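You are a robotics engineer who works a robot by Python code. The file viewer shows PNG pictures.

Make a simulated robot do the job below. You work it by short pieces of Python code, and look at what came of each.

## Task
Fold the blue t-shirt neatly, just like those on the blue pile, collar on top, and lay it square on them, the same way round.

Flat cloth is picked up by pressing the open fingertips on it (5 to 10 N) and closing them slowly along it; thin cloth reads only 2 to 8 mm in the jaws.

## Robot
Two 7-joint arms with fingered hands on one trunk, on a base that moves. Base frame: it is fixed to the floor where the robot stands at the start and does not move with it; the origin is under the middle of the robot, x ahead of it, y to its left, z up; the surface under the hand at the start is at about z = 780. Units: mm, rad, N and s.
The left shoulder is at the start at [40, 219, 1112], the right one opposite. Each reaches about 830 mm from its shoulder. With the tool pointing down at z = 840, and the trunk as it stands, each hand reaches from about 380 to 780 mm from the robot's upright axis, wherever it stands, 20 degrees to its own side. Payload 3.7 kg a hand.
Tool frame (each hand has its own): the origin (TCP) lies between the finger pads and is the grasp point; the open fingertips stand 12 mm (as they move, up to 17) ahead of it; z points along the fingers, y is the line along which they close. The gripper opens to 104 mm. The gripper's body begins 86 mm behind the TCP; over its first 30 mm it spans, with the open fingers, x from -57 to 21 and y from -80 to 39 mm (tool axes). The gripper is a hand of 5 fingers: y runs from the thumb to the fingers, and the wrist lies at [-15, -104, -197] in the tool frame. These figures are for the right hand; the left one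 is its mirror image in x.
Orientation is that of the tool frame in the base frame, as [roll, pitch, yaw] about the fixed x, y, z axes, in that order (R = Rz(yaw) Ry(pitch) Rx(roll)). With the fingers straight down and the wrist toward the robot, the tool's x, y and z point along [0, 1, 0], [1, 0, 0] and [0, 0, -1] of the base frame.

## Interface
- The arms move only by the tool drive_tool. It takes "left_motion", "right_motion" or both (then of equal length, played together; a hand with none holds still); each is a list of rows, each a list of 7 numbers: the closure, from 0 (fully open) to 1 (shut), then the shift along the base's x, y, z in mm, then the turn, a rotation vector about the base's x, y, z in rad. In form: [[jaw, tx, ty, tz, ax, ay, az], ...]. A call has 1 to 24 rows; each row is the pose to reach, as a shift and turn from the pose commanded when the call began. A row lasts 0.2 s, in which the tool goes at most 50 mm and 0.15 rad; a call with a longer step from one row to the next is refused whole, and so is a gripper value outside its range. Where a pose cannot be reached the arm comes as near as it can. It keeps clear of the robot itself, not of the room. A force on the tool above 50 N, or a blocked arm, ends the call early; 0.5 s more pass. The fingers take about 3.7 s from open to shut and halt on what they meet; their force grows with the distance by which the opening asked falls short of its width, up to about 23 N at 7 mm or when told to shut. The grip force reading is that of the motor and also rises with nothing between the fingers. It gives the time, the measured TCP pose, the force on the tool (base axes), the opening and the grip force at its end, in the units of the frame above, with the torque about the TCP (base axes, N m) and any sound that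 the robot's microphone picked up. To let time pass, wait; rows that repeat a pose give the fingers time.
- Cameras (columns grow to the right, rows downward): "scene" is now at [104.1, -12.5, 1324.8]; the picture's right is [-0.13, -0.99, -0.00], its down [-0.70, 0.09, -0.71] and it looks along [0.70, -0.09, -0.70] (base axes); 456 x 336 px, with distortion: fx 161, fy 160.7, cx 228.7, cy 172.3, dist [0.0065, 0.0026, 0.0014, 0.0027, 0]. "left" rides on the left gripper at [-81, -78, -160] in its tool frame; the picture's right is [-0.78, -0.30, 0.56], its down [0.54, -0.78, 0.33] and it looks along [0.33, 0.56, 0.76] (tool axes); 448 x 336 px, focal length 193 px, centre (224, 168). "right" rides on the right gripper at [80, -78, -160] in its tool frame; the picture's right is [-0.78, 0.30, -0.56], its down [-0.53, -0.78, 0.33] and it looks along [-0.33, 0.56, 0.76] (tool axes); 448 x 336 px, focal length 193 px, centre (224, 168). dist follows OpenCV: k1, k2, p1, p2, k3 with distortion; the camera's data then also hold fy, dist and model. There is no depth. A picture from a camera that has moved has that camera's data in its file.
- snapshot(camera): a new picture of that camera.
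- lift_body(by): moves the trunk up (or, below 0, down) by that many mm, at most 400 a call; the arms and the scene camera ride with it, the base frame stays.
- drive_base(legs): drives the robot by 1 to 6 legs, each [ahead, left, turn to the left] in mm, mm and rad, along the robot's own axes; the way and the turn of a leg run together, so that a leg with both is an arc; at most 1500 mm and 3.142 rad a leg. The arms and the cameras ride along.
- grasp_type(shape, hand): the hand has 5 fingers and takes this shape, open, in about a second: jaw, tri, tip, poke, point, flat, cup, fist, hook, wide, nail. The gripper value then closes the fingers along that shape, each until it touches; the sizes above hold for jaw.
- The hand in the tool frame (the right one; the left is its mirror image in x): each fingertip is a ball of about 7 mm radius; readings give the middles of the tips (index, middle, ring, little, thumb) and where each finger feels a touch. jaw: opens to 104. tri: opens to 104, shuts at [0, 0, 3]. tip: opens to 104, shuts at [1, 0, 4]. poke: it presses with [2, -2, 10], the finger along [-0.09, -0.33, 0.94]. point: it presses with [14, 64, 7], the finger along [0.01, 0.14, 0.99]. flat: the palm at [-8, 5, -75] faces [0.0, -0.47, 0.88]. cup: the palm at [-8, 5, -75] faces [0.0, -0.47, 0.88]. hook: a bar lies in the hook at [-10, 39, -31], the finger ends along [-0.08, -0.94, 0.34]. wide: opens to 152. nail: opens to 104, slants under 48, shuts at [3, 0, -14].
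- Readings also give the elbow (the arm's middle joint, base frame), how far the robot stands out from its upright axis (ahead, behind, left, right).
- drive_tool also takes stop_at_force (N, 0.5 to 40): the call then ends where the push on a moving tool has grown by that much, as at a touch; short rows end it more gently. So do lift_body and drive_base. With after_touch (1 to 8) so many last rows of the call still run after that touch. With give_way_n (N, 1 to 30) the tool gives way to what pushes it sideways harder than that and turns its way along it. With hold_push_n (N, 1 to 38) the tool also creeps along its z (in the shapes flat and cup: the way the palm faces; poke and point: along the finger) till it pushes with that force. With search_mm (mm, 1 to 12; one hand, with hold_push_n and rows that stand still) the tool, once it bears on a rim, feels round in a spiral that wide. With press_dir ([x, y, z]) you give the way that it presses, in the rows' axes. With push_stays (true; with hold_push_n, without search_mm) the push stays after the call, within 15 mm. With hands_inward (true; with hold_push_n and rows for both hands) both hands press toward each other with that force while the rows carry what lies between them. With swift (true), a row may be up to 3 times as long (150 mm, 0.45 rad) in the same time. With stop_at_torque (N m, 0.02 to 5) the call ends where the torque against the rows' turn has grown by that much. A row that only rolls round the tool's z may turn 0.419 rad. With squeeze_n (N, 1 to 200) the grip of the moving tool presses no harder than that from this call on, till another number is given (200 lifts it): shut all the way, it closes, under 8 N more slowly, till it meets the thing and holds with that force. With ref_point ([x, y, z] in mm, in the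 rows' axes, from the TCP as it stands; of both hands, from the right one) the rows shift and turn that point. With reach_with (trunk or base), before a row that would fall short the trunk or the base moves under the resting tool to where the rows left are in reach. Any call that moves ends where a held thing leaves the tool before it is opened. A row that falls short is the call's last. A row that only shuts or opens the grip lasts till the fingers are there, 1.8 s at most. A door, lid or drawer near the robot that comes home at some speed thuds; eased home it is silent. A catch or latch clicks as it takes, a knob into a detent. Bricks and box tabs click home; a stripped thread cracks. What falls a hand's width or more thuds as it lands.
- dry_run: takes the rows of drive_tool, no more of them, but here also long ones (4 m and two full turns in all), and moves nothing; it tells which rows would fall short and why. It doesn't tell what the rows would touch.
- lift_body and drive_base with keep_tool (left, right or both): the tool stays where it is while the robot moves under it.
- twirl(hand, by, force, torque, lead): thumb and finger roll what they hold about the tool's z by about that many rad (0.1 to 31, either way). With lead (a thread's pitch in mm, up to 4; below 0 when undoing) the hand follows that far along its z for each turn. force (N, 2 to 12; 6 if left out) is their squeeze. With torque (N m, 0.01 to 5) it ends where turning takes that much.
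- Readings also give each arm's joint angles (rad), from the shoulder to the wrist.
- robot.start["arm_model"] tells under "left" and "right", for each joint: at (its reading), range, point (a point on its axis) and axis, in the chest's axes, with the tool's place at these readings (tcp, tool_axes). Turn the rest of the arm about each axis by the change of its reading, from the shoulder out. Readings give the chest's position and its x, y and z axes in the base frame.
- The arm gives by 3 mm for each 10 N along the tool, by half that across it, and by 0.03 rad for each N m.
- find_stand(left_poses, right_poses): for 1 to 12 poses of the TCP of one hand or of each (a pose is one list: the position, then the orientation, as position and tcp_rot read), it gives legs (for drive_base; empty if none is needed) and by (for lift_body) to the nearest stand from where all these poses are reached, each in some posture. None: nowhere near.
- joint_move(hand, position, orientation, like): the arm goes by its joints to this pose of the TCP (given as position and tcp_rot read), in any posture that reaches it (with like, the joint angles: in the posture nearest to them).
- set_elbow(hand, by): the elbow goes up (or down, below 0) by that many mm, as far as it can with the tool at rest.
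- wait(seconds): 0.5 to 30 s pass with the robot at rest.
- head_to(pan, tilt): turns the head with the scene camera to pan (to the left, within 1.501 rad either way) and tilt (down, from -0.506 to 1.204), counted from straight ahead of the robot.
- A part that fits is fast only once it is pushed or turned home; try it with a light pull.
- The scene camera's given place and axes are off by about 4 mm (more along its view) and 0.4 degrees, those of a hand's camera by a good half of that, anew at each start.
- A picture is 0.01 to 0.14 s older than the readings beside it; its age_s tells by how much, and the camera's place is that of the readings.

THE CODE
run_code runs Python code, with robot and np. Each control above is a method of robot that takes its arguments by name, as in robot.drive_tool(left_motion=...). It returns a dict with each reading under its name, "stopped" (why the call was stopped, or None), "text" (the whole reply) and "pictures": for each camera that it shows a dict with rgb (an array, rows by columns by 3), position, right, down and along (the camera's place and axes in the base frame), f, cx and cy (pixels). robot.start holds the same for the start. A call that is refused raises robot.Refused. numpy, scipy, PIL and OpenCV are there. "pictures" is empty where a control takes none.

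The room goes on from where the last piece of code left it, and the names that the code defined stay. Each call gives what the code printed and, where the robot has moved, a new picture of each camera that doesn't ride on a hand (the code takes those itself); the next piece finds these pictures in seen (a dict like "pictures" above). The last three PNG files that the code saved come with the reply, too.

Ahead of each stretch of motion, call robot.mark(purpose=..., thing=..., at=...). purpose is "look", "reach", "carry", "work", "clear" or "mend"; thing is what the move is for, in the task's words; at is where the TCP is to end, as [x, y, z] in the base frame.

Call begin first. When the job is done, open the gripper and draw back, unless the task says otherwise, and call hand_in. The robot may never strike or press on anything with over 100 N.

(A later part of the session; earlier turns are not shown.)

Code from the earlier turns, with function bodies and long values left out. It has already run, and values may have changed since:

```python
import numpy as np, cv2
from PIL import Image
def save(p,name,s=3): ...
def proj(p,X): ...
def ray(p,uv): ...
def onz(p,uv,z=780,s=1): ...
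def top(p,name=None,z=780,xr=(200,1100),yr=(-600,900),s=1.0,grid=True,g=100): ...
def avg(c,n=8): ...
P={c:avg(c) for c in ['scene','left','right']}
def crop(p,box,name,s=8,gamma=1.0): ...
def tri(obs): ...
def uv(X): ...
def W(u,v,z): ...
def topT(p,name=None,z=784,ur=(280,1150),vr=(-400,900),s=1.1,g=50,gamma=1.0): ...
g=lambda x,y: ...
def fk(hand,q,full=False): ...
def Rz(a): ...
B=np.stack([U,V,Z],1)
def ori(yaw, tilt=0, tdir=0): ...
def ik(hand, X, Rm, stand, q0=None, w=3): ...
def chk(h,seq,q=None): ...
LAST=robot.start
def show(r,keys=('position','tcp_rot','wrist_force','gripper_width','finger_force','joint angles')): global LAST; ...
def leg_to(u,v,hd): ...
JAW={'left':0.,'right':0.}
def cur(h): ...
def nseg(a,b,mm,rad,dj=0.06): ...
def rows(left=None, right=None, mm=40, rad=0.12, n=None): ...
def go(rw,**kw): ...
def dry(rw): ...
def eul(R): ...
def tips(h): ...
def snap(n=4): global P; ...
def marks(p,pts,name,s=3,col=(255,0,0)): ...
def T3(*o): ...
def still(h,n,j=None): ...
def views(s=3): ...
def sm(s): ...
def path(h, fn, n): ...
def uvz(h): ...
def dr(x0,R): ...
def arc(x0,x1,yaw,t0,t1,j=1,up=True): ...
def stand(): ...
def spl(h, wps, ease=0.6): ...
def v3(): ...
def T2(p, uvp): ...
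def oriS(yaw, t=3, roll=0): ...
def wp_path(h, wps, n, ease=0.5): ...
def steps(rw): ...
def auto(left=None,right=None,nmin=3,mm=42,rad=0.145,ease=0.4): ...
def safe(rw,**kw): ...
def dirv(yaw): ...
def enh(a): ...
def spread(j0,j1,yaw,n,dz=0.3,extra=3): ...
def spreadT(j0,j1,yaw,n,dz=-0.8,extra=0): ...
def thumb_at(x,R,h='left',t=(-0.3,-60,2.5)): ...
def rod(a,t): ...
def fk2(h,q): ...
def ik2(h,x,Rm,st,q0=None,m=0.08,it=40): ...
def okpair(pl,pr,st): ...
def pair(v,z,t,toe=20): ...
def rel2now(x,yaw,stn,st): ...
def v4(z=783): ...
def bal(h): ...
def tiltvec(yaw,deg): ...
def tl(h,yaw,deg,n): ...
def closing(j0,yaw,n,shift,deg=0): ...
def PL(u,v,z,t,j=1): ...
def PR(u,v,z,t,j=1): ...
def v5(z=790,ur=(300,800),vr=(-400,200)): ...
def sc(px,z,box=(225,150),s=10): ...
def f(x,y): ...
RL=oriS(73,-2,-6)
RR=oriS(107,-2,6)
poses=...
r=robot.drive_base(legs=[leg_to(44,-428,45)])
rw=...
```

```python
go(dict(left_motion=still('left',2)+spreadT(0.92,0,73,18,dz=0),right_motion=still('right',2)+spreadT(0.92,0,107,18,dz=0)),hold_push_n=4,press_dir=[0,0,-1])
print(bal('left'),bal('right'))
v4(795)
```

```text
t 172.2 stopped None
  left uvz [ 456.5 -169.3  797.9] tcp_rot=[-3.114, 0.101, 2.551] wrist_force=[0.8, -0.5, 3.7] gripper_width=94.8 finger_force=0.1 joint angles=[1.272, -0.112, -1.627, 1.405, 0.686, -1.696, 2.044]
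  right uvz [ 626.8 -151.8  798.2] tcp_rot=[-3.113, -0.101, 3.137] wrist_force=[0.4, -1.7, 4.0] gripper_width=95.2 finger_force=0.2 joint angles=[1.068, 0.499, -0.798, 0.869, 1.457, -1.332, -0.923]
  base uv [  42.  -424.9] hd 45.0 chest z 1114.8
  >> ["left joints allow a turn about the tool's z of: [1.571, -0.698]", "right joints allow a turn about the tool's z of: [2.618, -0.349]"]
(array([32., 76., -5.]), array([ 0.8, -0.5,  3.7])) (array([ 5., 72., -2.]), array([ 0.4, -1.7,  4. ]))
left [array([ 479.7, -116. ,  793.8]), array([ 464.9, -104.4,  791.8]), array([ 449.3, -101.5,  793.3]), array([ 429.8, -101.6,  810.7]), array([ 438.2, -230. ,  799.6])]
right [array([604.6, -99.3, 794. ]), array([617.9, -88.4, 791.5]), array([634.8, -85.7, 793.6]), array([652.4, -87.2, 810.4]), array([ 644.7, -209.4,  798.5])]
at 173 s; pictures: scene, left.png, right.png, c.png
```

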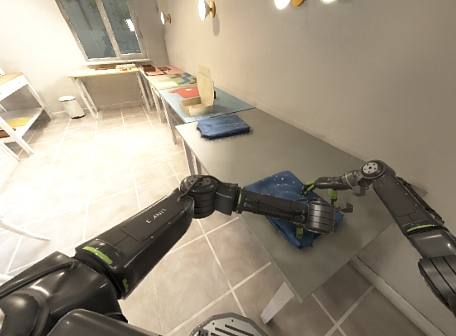

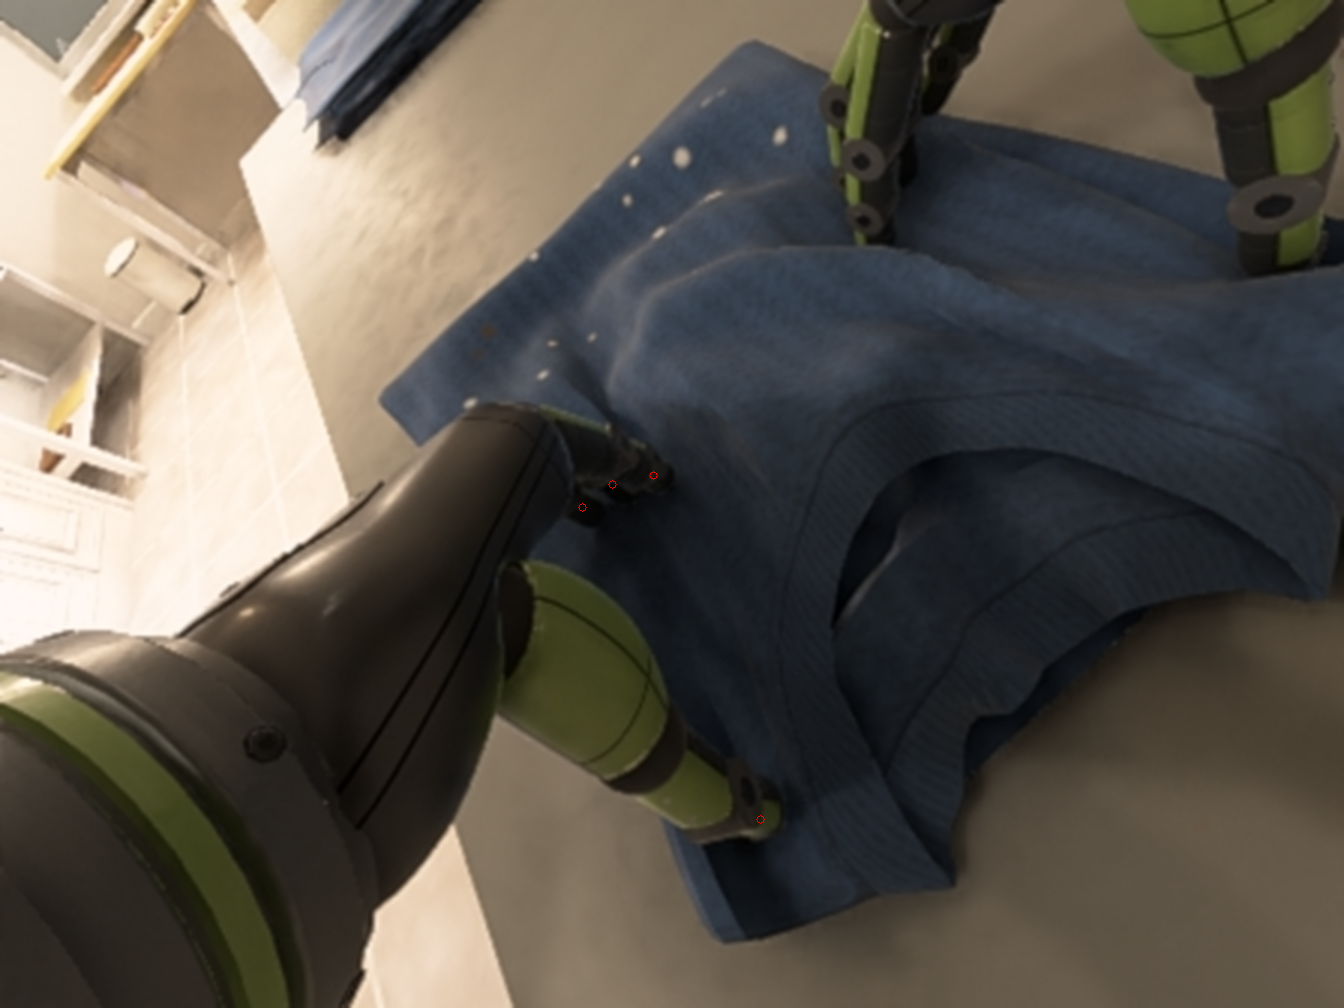

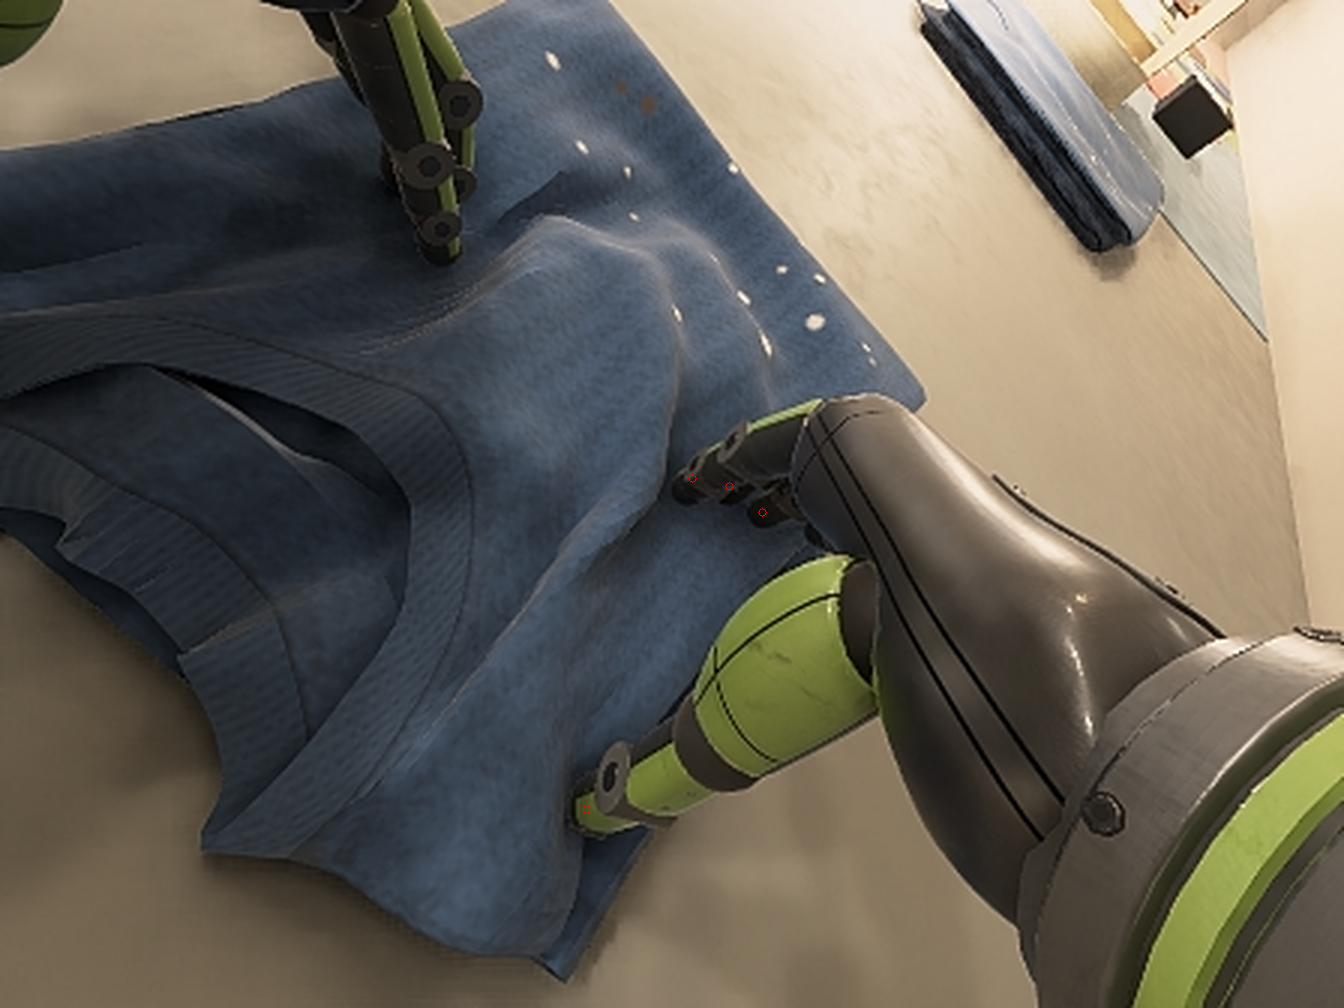

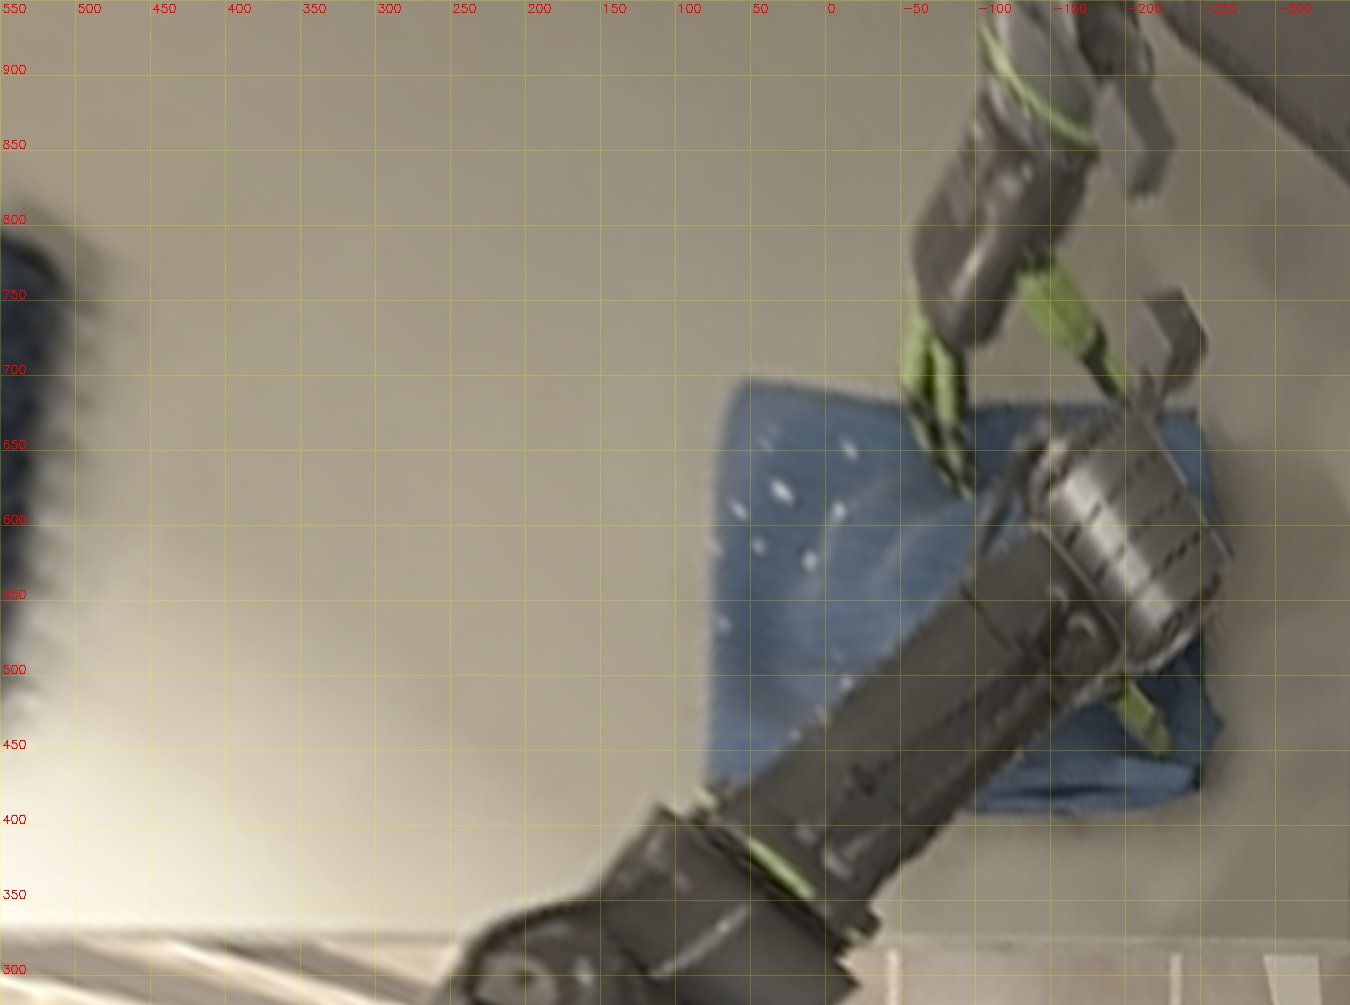

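```python
robot.mark(purpose='reach',thing='blue t-shirt',at=W(440,-225,880).tolist())
rw=auto(left=[(0,(456,-170,830),RL),(0.3,(440,-222,880),ori(70))],right=[(0,(627,-152,830),RR),(0.3,(645,-215,880),ori(110))],nmin=7)
safe(rw)
v5(795)
```

```text
t 174.7 stopped None
  left uvz [ 439.8 -220.6  878.6] tcp_rot=[-3.133, 0.003, 2.493] wrist_force=[0.7, 0.0, -0.4] gripper_width=71.3 finger_force=0.0 joint angles=[1.447, -0.227, -1.58, 1.48, 0.887, -1.899, 2.044]
  right uvz [ 643.6 -214.5  878.4] tcp_rot=[-3.136, -0.004, -3.096] wrist_force=[0.5, -0.3, -0.4] gripper_width=79.8 finger_force=1.7 joint angles=[1.047, 0.735, -0.71, 1.206, 1.515, -1.438, -0.867]
  base uv [  42.  -424.9] hd 45.0 chest z 1115.6
  >> ["left joints allow a turn about the tool's z of: [3.316, -0.524]", "right joints allow a turn about the tool's z of: [3.491, -0.873]"]
at 175 s; pictures: scene, c.png, left.png, right.png
```

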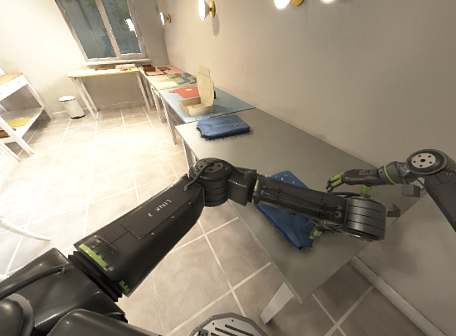

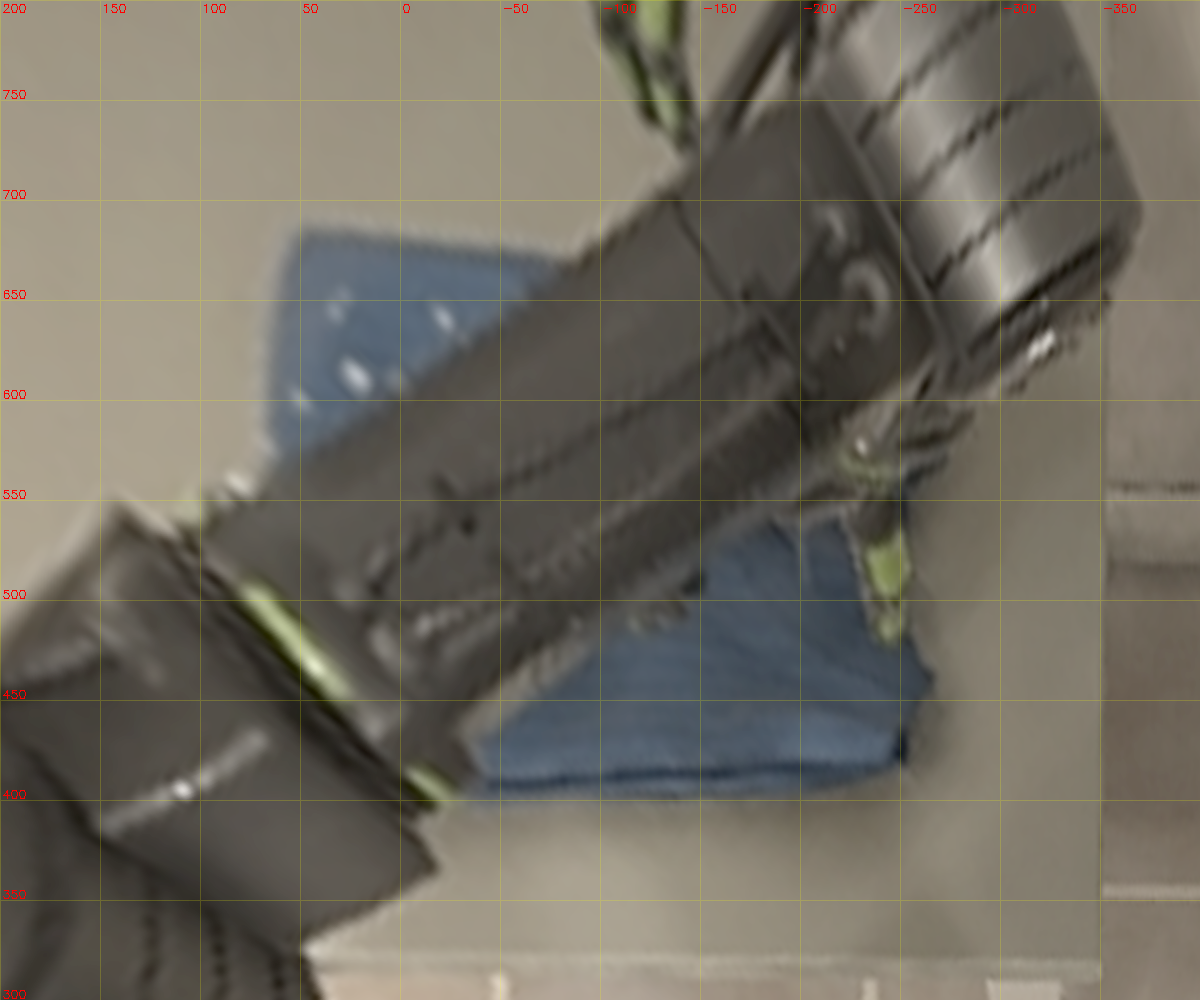

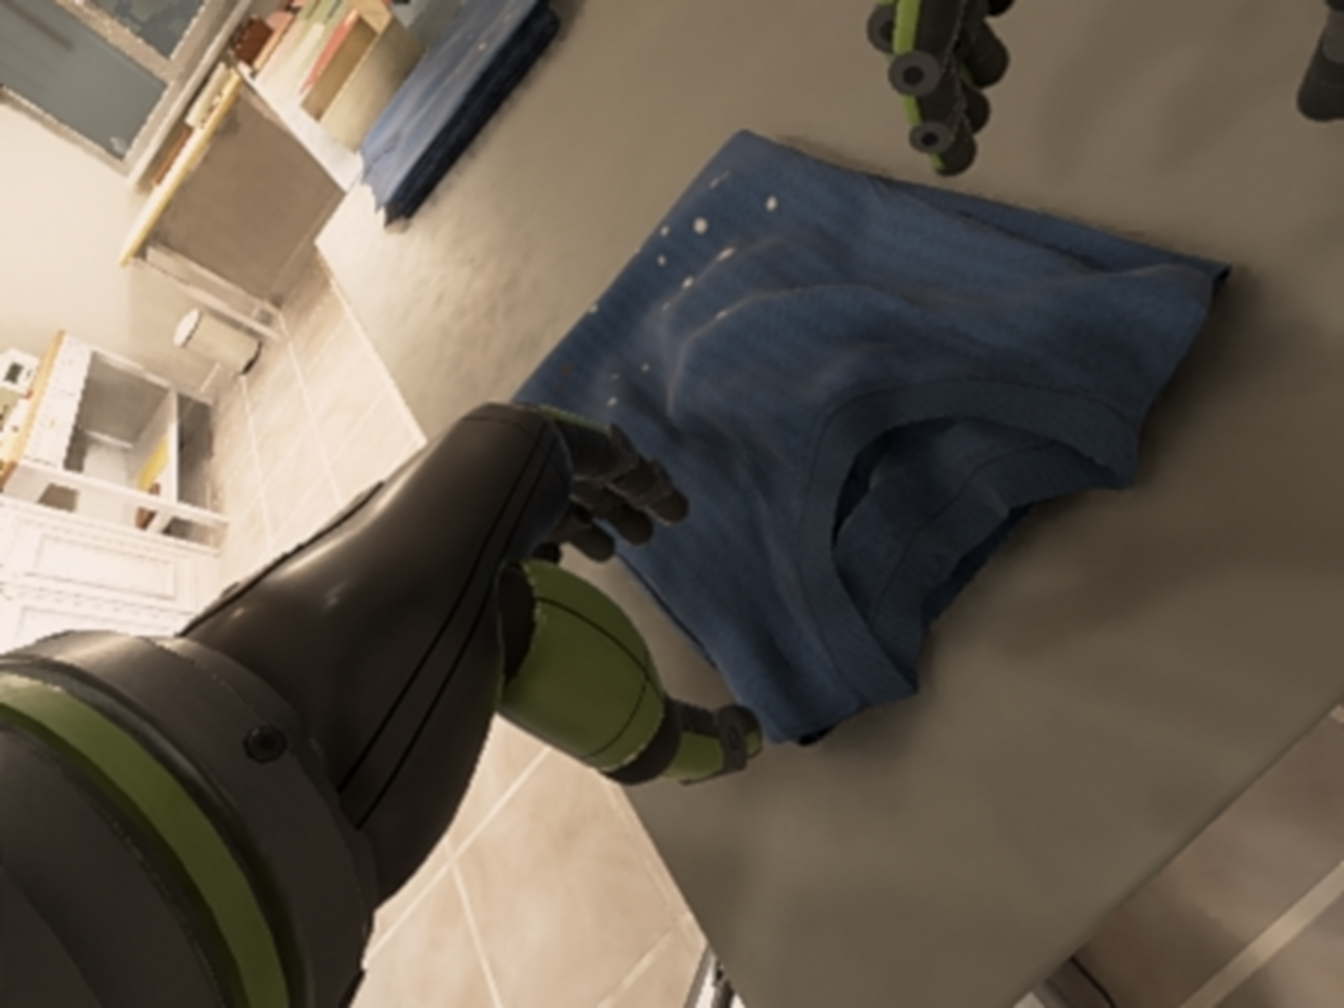

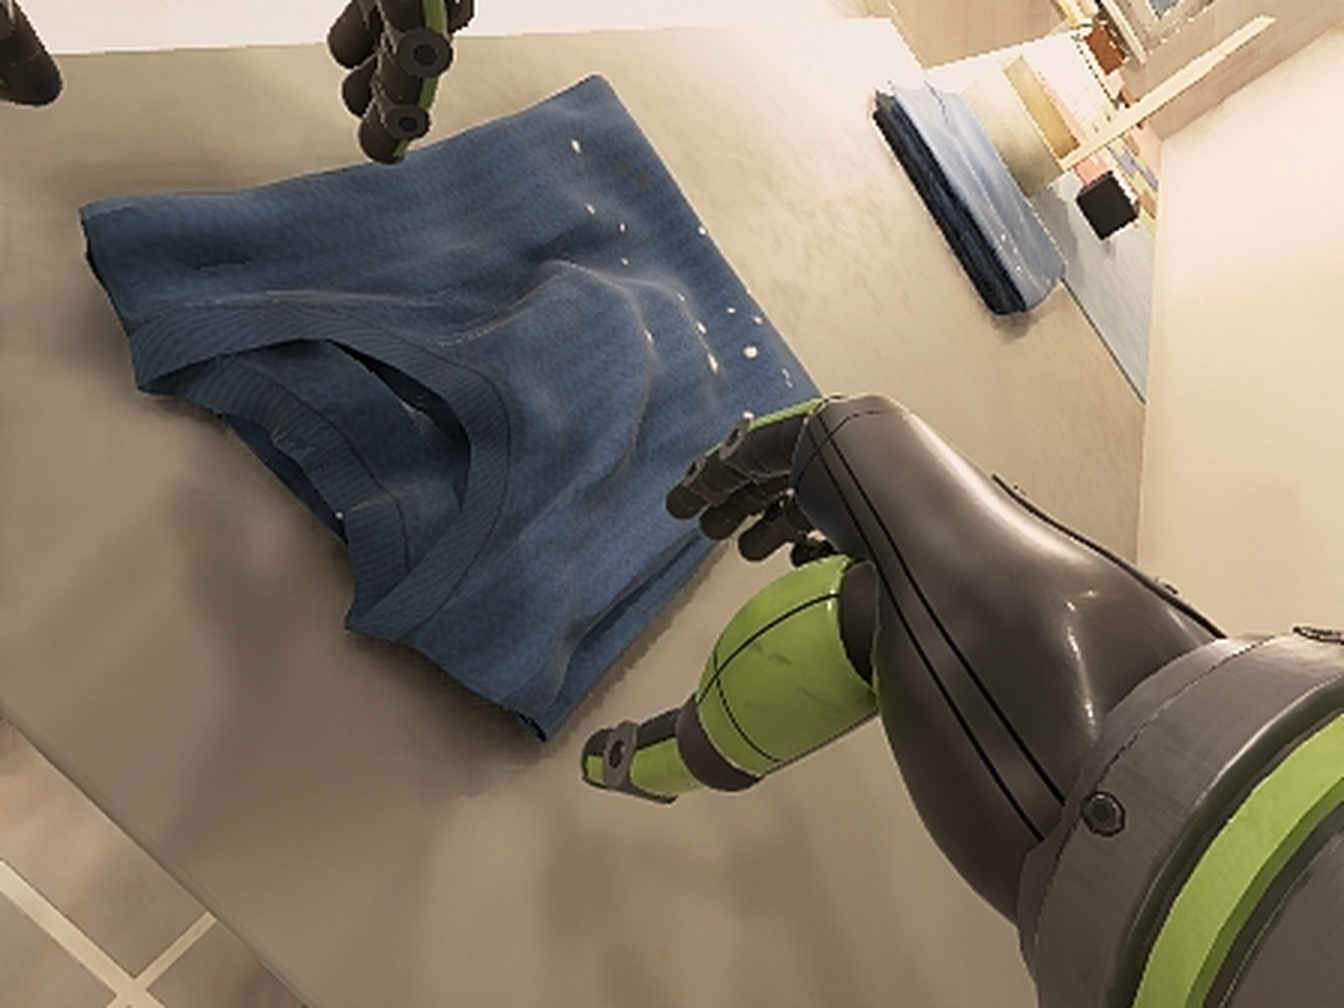

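```python
snap(8);Lp,Rp=P['left'],P['right'];PK=dict(P)
print('near tip',T3((Lp,(917,691)),(Rp,(137,387))))
print('far tip',T3((Lp,(1133,487)),(Rp,(346,627))))
print('hem far',T3((Lp,(1229,266)),(Rp,(545,741))))
print('near sh',T3((Lp,(772,740)),(Rp,(82,210))))
print('spot',T3((Lp,(700,226)),(Rp,(751,352))),T3((Lp,(771,203)),(Rp,(749,417))))
print('spot ridge',T3((Lp,(722,314)),(Rp,(649,336))))
print('front neck',T3((Lp,(880,437)),(Rp,(455,420))))
a=topT(Lp,None,z=795,ur=(370,720),vr=(-310,120),s=2,gamma=0.6);b=topT(Rp,None,z=795,ur=(370,720),vr=(-310,120),s=2,gamma=0.6)
Image.fromarray(np.hstack([a,b])).save('a.png')
```

```text
near tip (array([ 464.1, -265.2,  779.8]), [array([-2. , -1.8]), array([-2.8,  1.3])])
far tip (array([ 578.8, -269. ,  771. ]), [array([-3.3, -2. ]), array([-3. ,  2.2])])
hem far (array([ 672.2, -241.9,  772.7]), [array([-2.4, -1. ]), array([-1.5,  1.6])])
near sh (array([ 410.3, -243.1,  801.3]), [array([-1.3, -1.4]), array([-2.2,  0.9])])
spot (array([597.9,  24.2, 793. ]), [array([-1.6, -1.7]), array([-1.8,  1.3])]) (array([629.8, -15.8, 789.6]), [array([-1.5, -1.7]), array([-1.8,  1.3])])
spot ridge (array([552.3, -53.7, 798.9]), [array([-1.7, -1.7]), array([-2. ,  1.5])])
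front neck (array([ 538.3, -188.8,  802.8]), [array([-2.3, -1.8]), array([-2.4,  1.7])])
at 175 s; pictures: a.png
```

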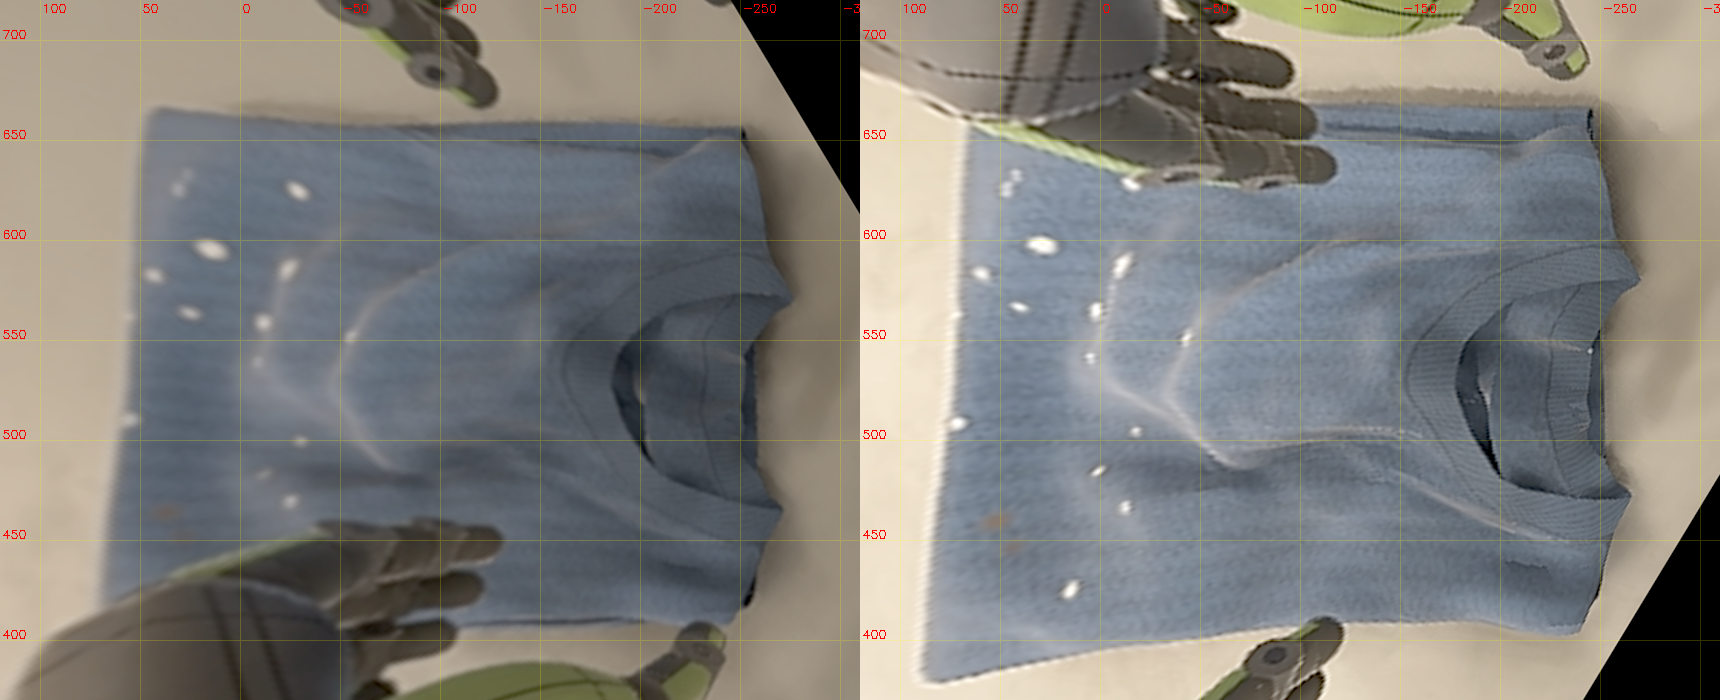

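```python
GL=oriS(70,1.5);GR=oriS(110,1.5)
robot.mark(purpose='reach',thing='blue t-shirt',at=W(456,-214,806).tolist())
rw=auto(left=[(0.5,(454,-215,835),GL),(0.5,(456,-214,806),GL)],right=[(0.5,(624,-205,835),GR),(0.5,(622,-204,806),GR)],nmin=7)
safe(rw)
v4(790)
```

```text
t 176.7 stopped None
  left uvz [ 456.3 -215.3  806. ] tcp_rot=[3.117, 0.002, 2.485] wrist_force=[0.4, 0.1, -0.1] gripper_width=51.5 finger_force=0.1 joint angles=[1.297, -0.264, -1.674, 1.337, 0.719, -1.787, 2.014]
  right uvz [ 622.1 -204.3  805.5] tcp_rot=[3.114, -0.002, -3.091] wrist_force=[0.4, -0.3, 0.0] gripper_width=51.5 finger_force=0.1 joint angles=[0.892, 0.707, -0.707, 1.223, 1.494, -1.288, -0.923]
  base uv [  42.  -424.9] hd 45.0 chest z 1115.7
  >> ["left joints allow a turn about the tool's z of: [3.142, -0.349]", "right joints allow a turn about the tool's z of: [2.443, -0.873]"]
left [array([ 473.4, -186.6,  803. ]), array([ 458.6, -180.7,  802.6]), array([ 442.4, -174. ,  806.1]), array([ 429.3, -166.7,  818.6]), array([ 444.6, -246.8,  802. ])]
right [array([ 604.8, -175.6,  802.6]), array([ 621.8, -169.4,  802.8]), array([ 635.6, -164.2,  806.6]), array([ 649.5, -156.1,  818.4]), array([ 633.6, -236.1,  801.8])]
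at 177 s; pictures: scene, left.png, right.png, c.png
```

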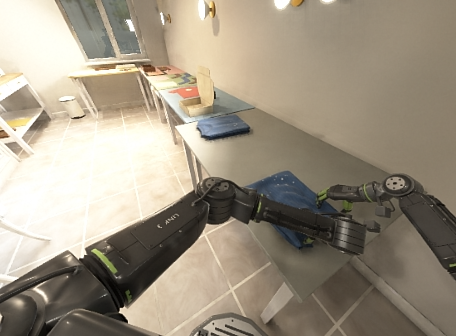

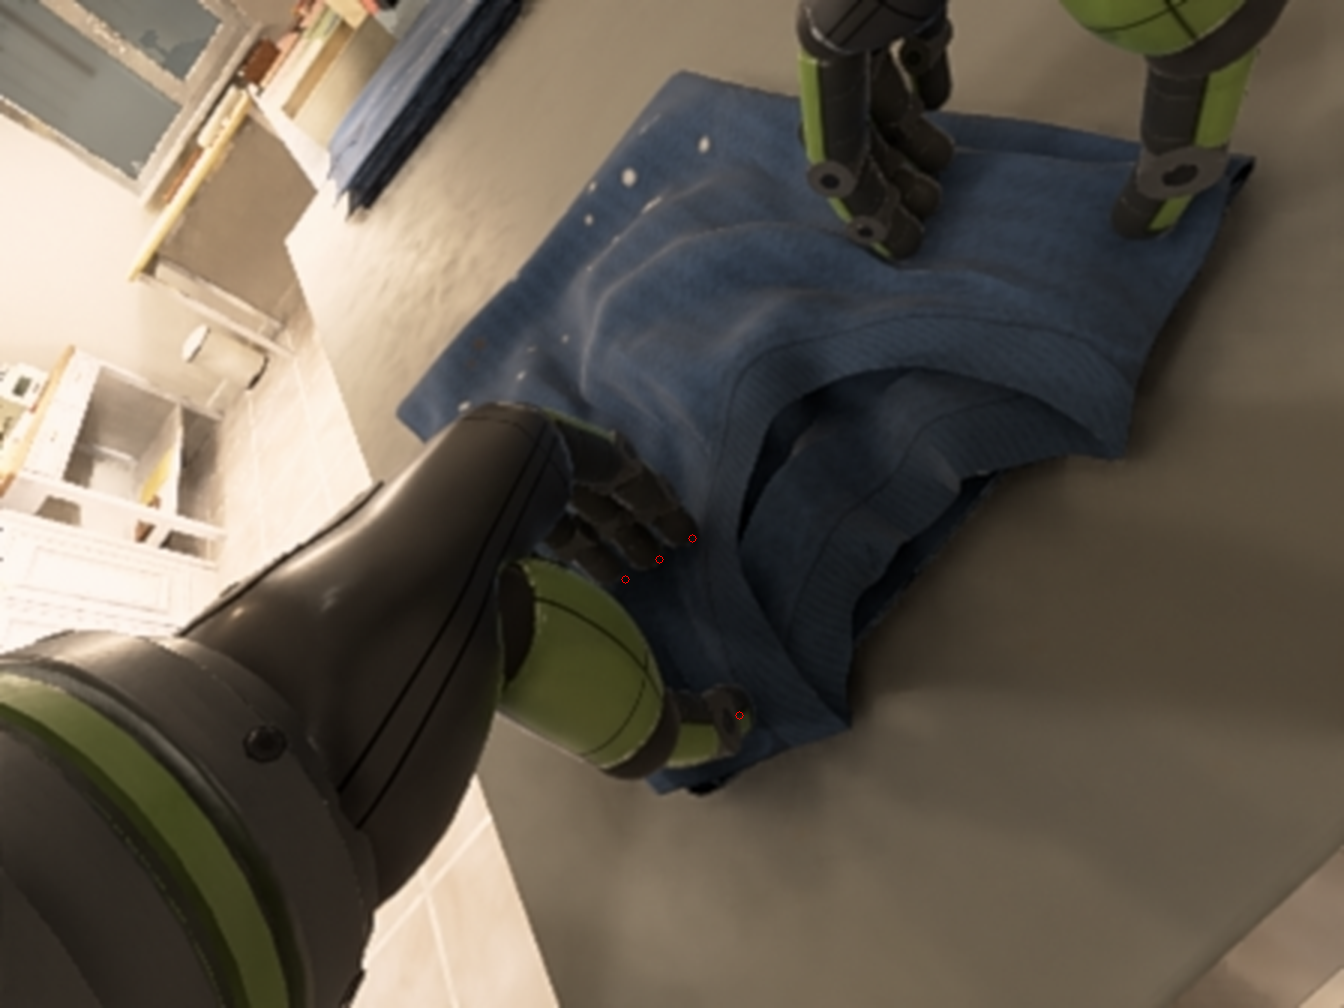

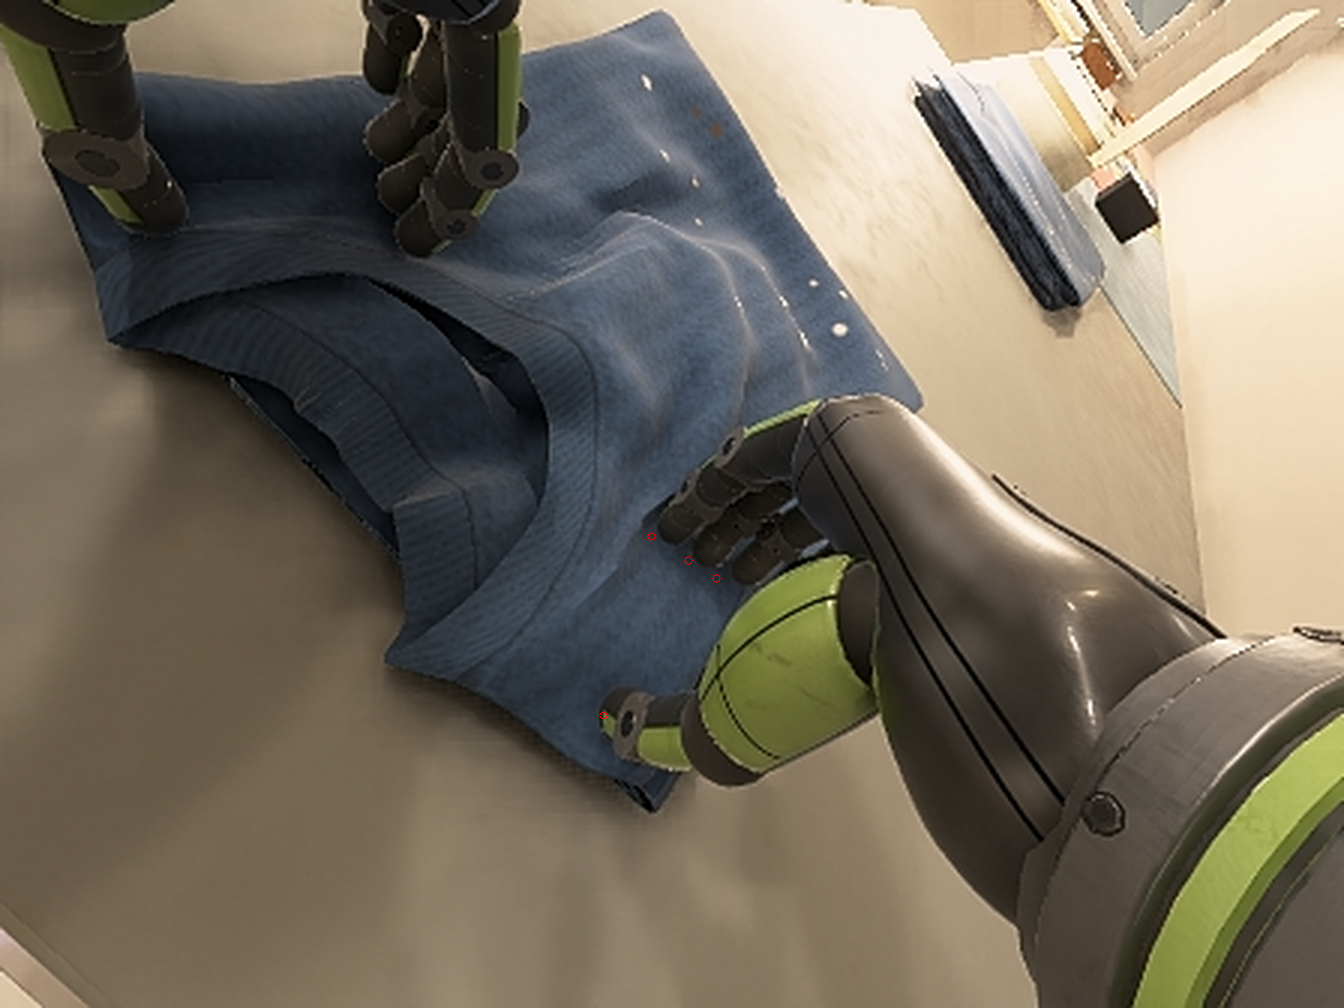

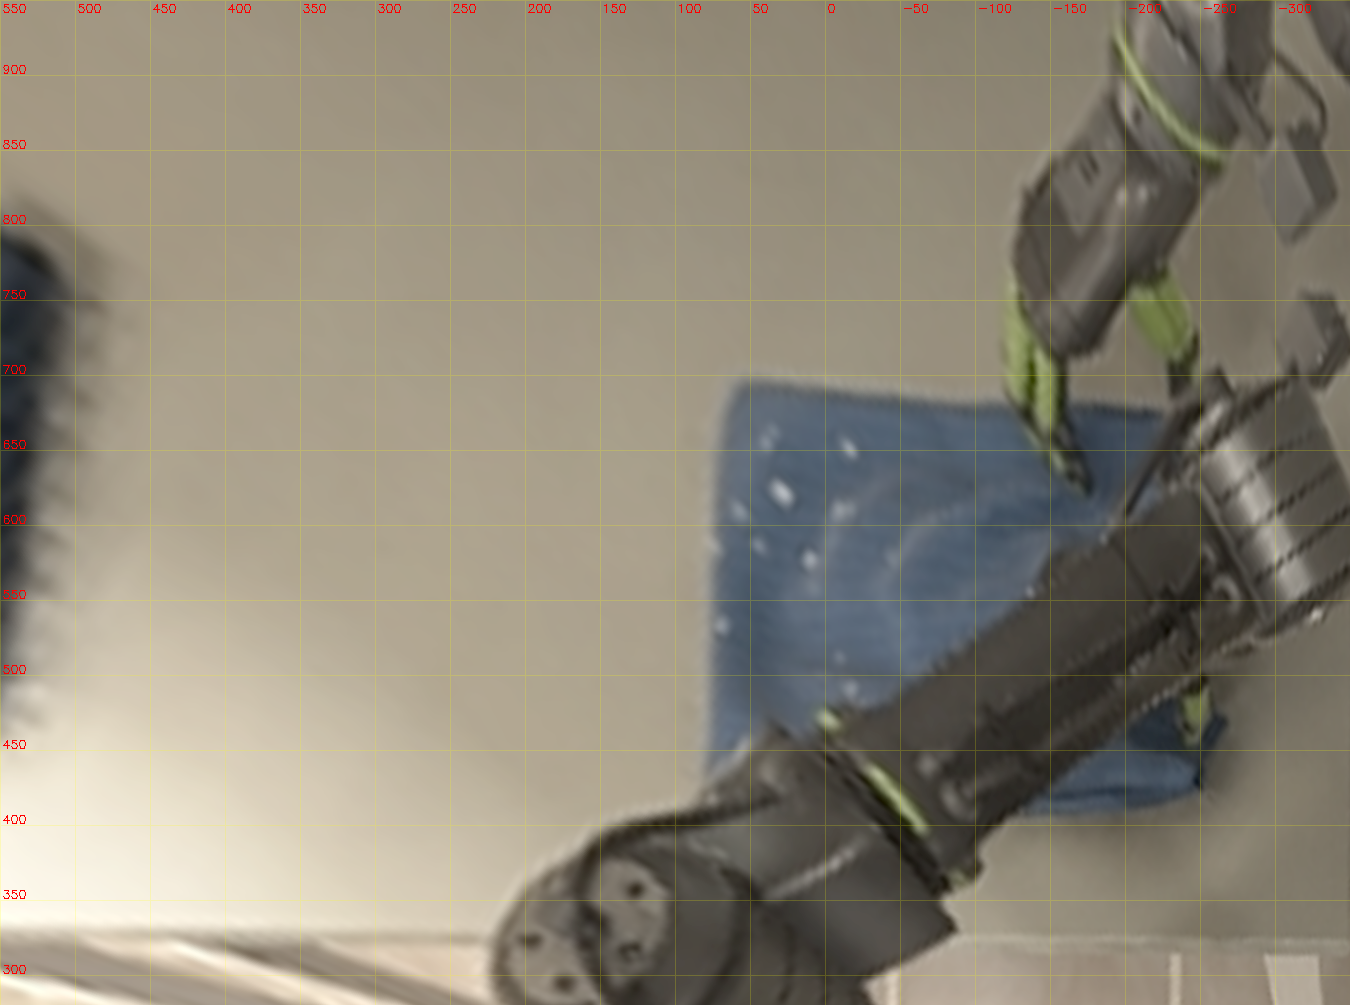

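```python
robot.mark(purpose='work',thing='blue t-shirt collar',at=W(446,-215,797).tolist())
def slide(h,du,dv,n,pre=0,dz=0):
    d=B@np.array([du,dv,dz],float)
    return still(h,pre)+[[JAW[h],*map(float,d*(i+1)/n),0,0,0] for i in range(n)]
go(dict(left_motion=slide('left',-11,0,6,7),right_motion=slide('right',19,0,6,7)),hold_push_n=4.5,press_dir=[0,0,-1])
print(bal('left'),bal('right'))
v4(790)
```

```text
t 179.8 stopped None
  left uvz [ 446.5 -215.   796.5] tcp_rot=[3.112, 0.005, 2.484] wrist_force=[3.9, -1.2, 4.8] gripper_width=51.8 finger_force=0.0 joint angles=[1.274, -0.241, -1.689, 1.379, 0.696, -1.792, 2.039]
  right uvz [ 639.2 -204.3  796.9] tcp_rot=[3.112, -0.004, -3.089] wrist_force=[-2.6, 0.5, 4.3] gripper_width=51.5 finger_force=0.2 joint angles=[0.918, 0.672, -0.703, 1.103, 1.501, -1.299, -1.011]
  base uv [  42.  -424.9] hd 45.0 chest z 1115.8
  >> ["left joints allow a turn about the tool's z of: [1.745, -0.349]", "right joints allow a turn about the tool's z of: [3.142, -0.698]"]
(array([19.,  4.,  0.]), array([ 3.9, -1.2,  4.8])) (array([16., 10.,  0.]), array([-2.6,  0.5,  4.3]))
left [array([ 463.7, -186.3,  793.7]), array([ 448.9, -180.4,  793.2]), array([ 432.7, -173.6,  796.7]), array([ 419.6, -166.4,  809.2]), array([ 434.8, -246.4,  792.3])]
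right [array([ 621.8, -175.7,  794.1]), array([ 638.8, -169.4,  794.2]), array([ 653.2, -162.7,  797.5]), array([ 667.5, -156.8,  809.1]), array([ 650.5, -235.2,  792.7])]
at 180 s; pictures: scene, left.png, right.png, c.png
```

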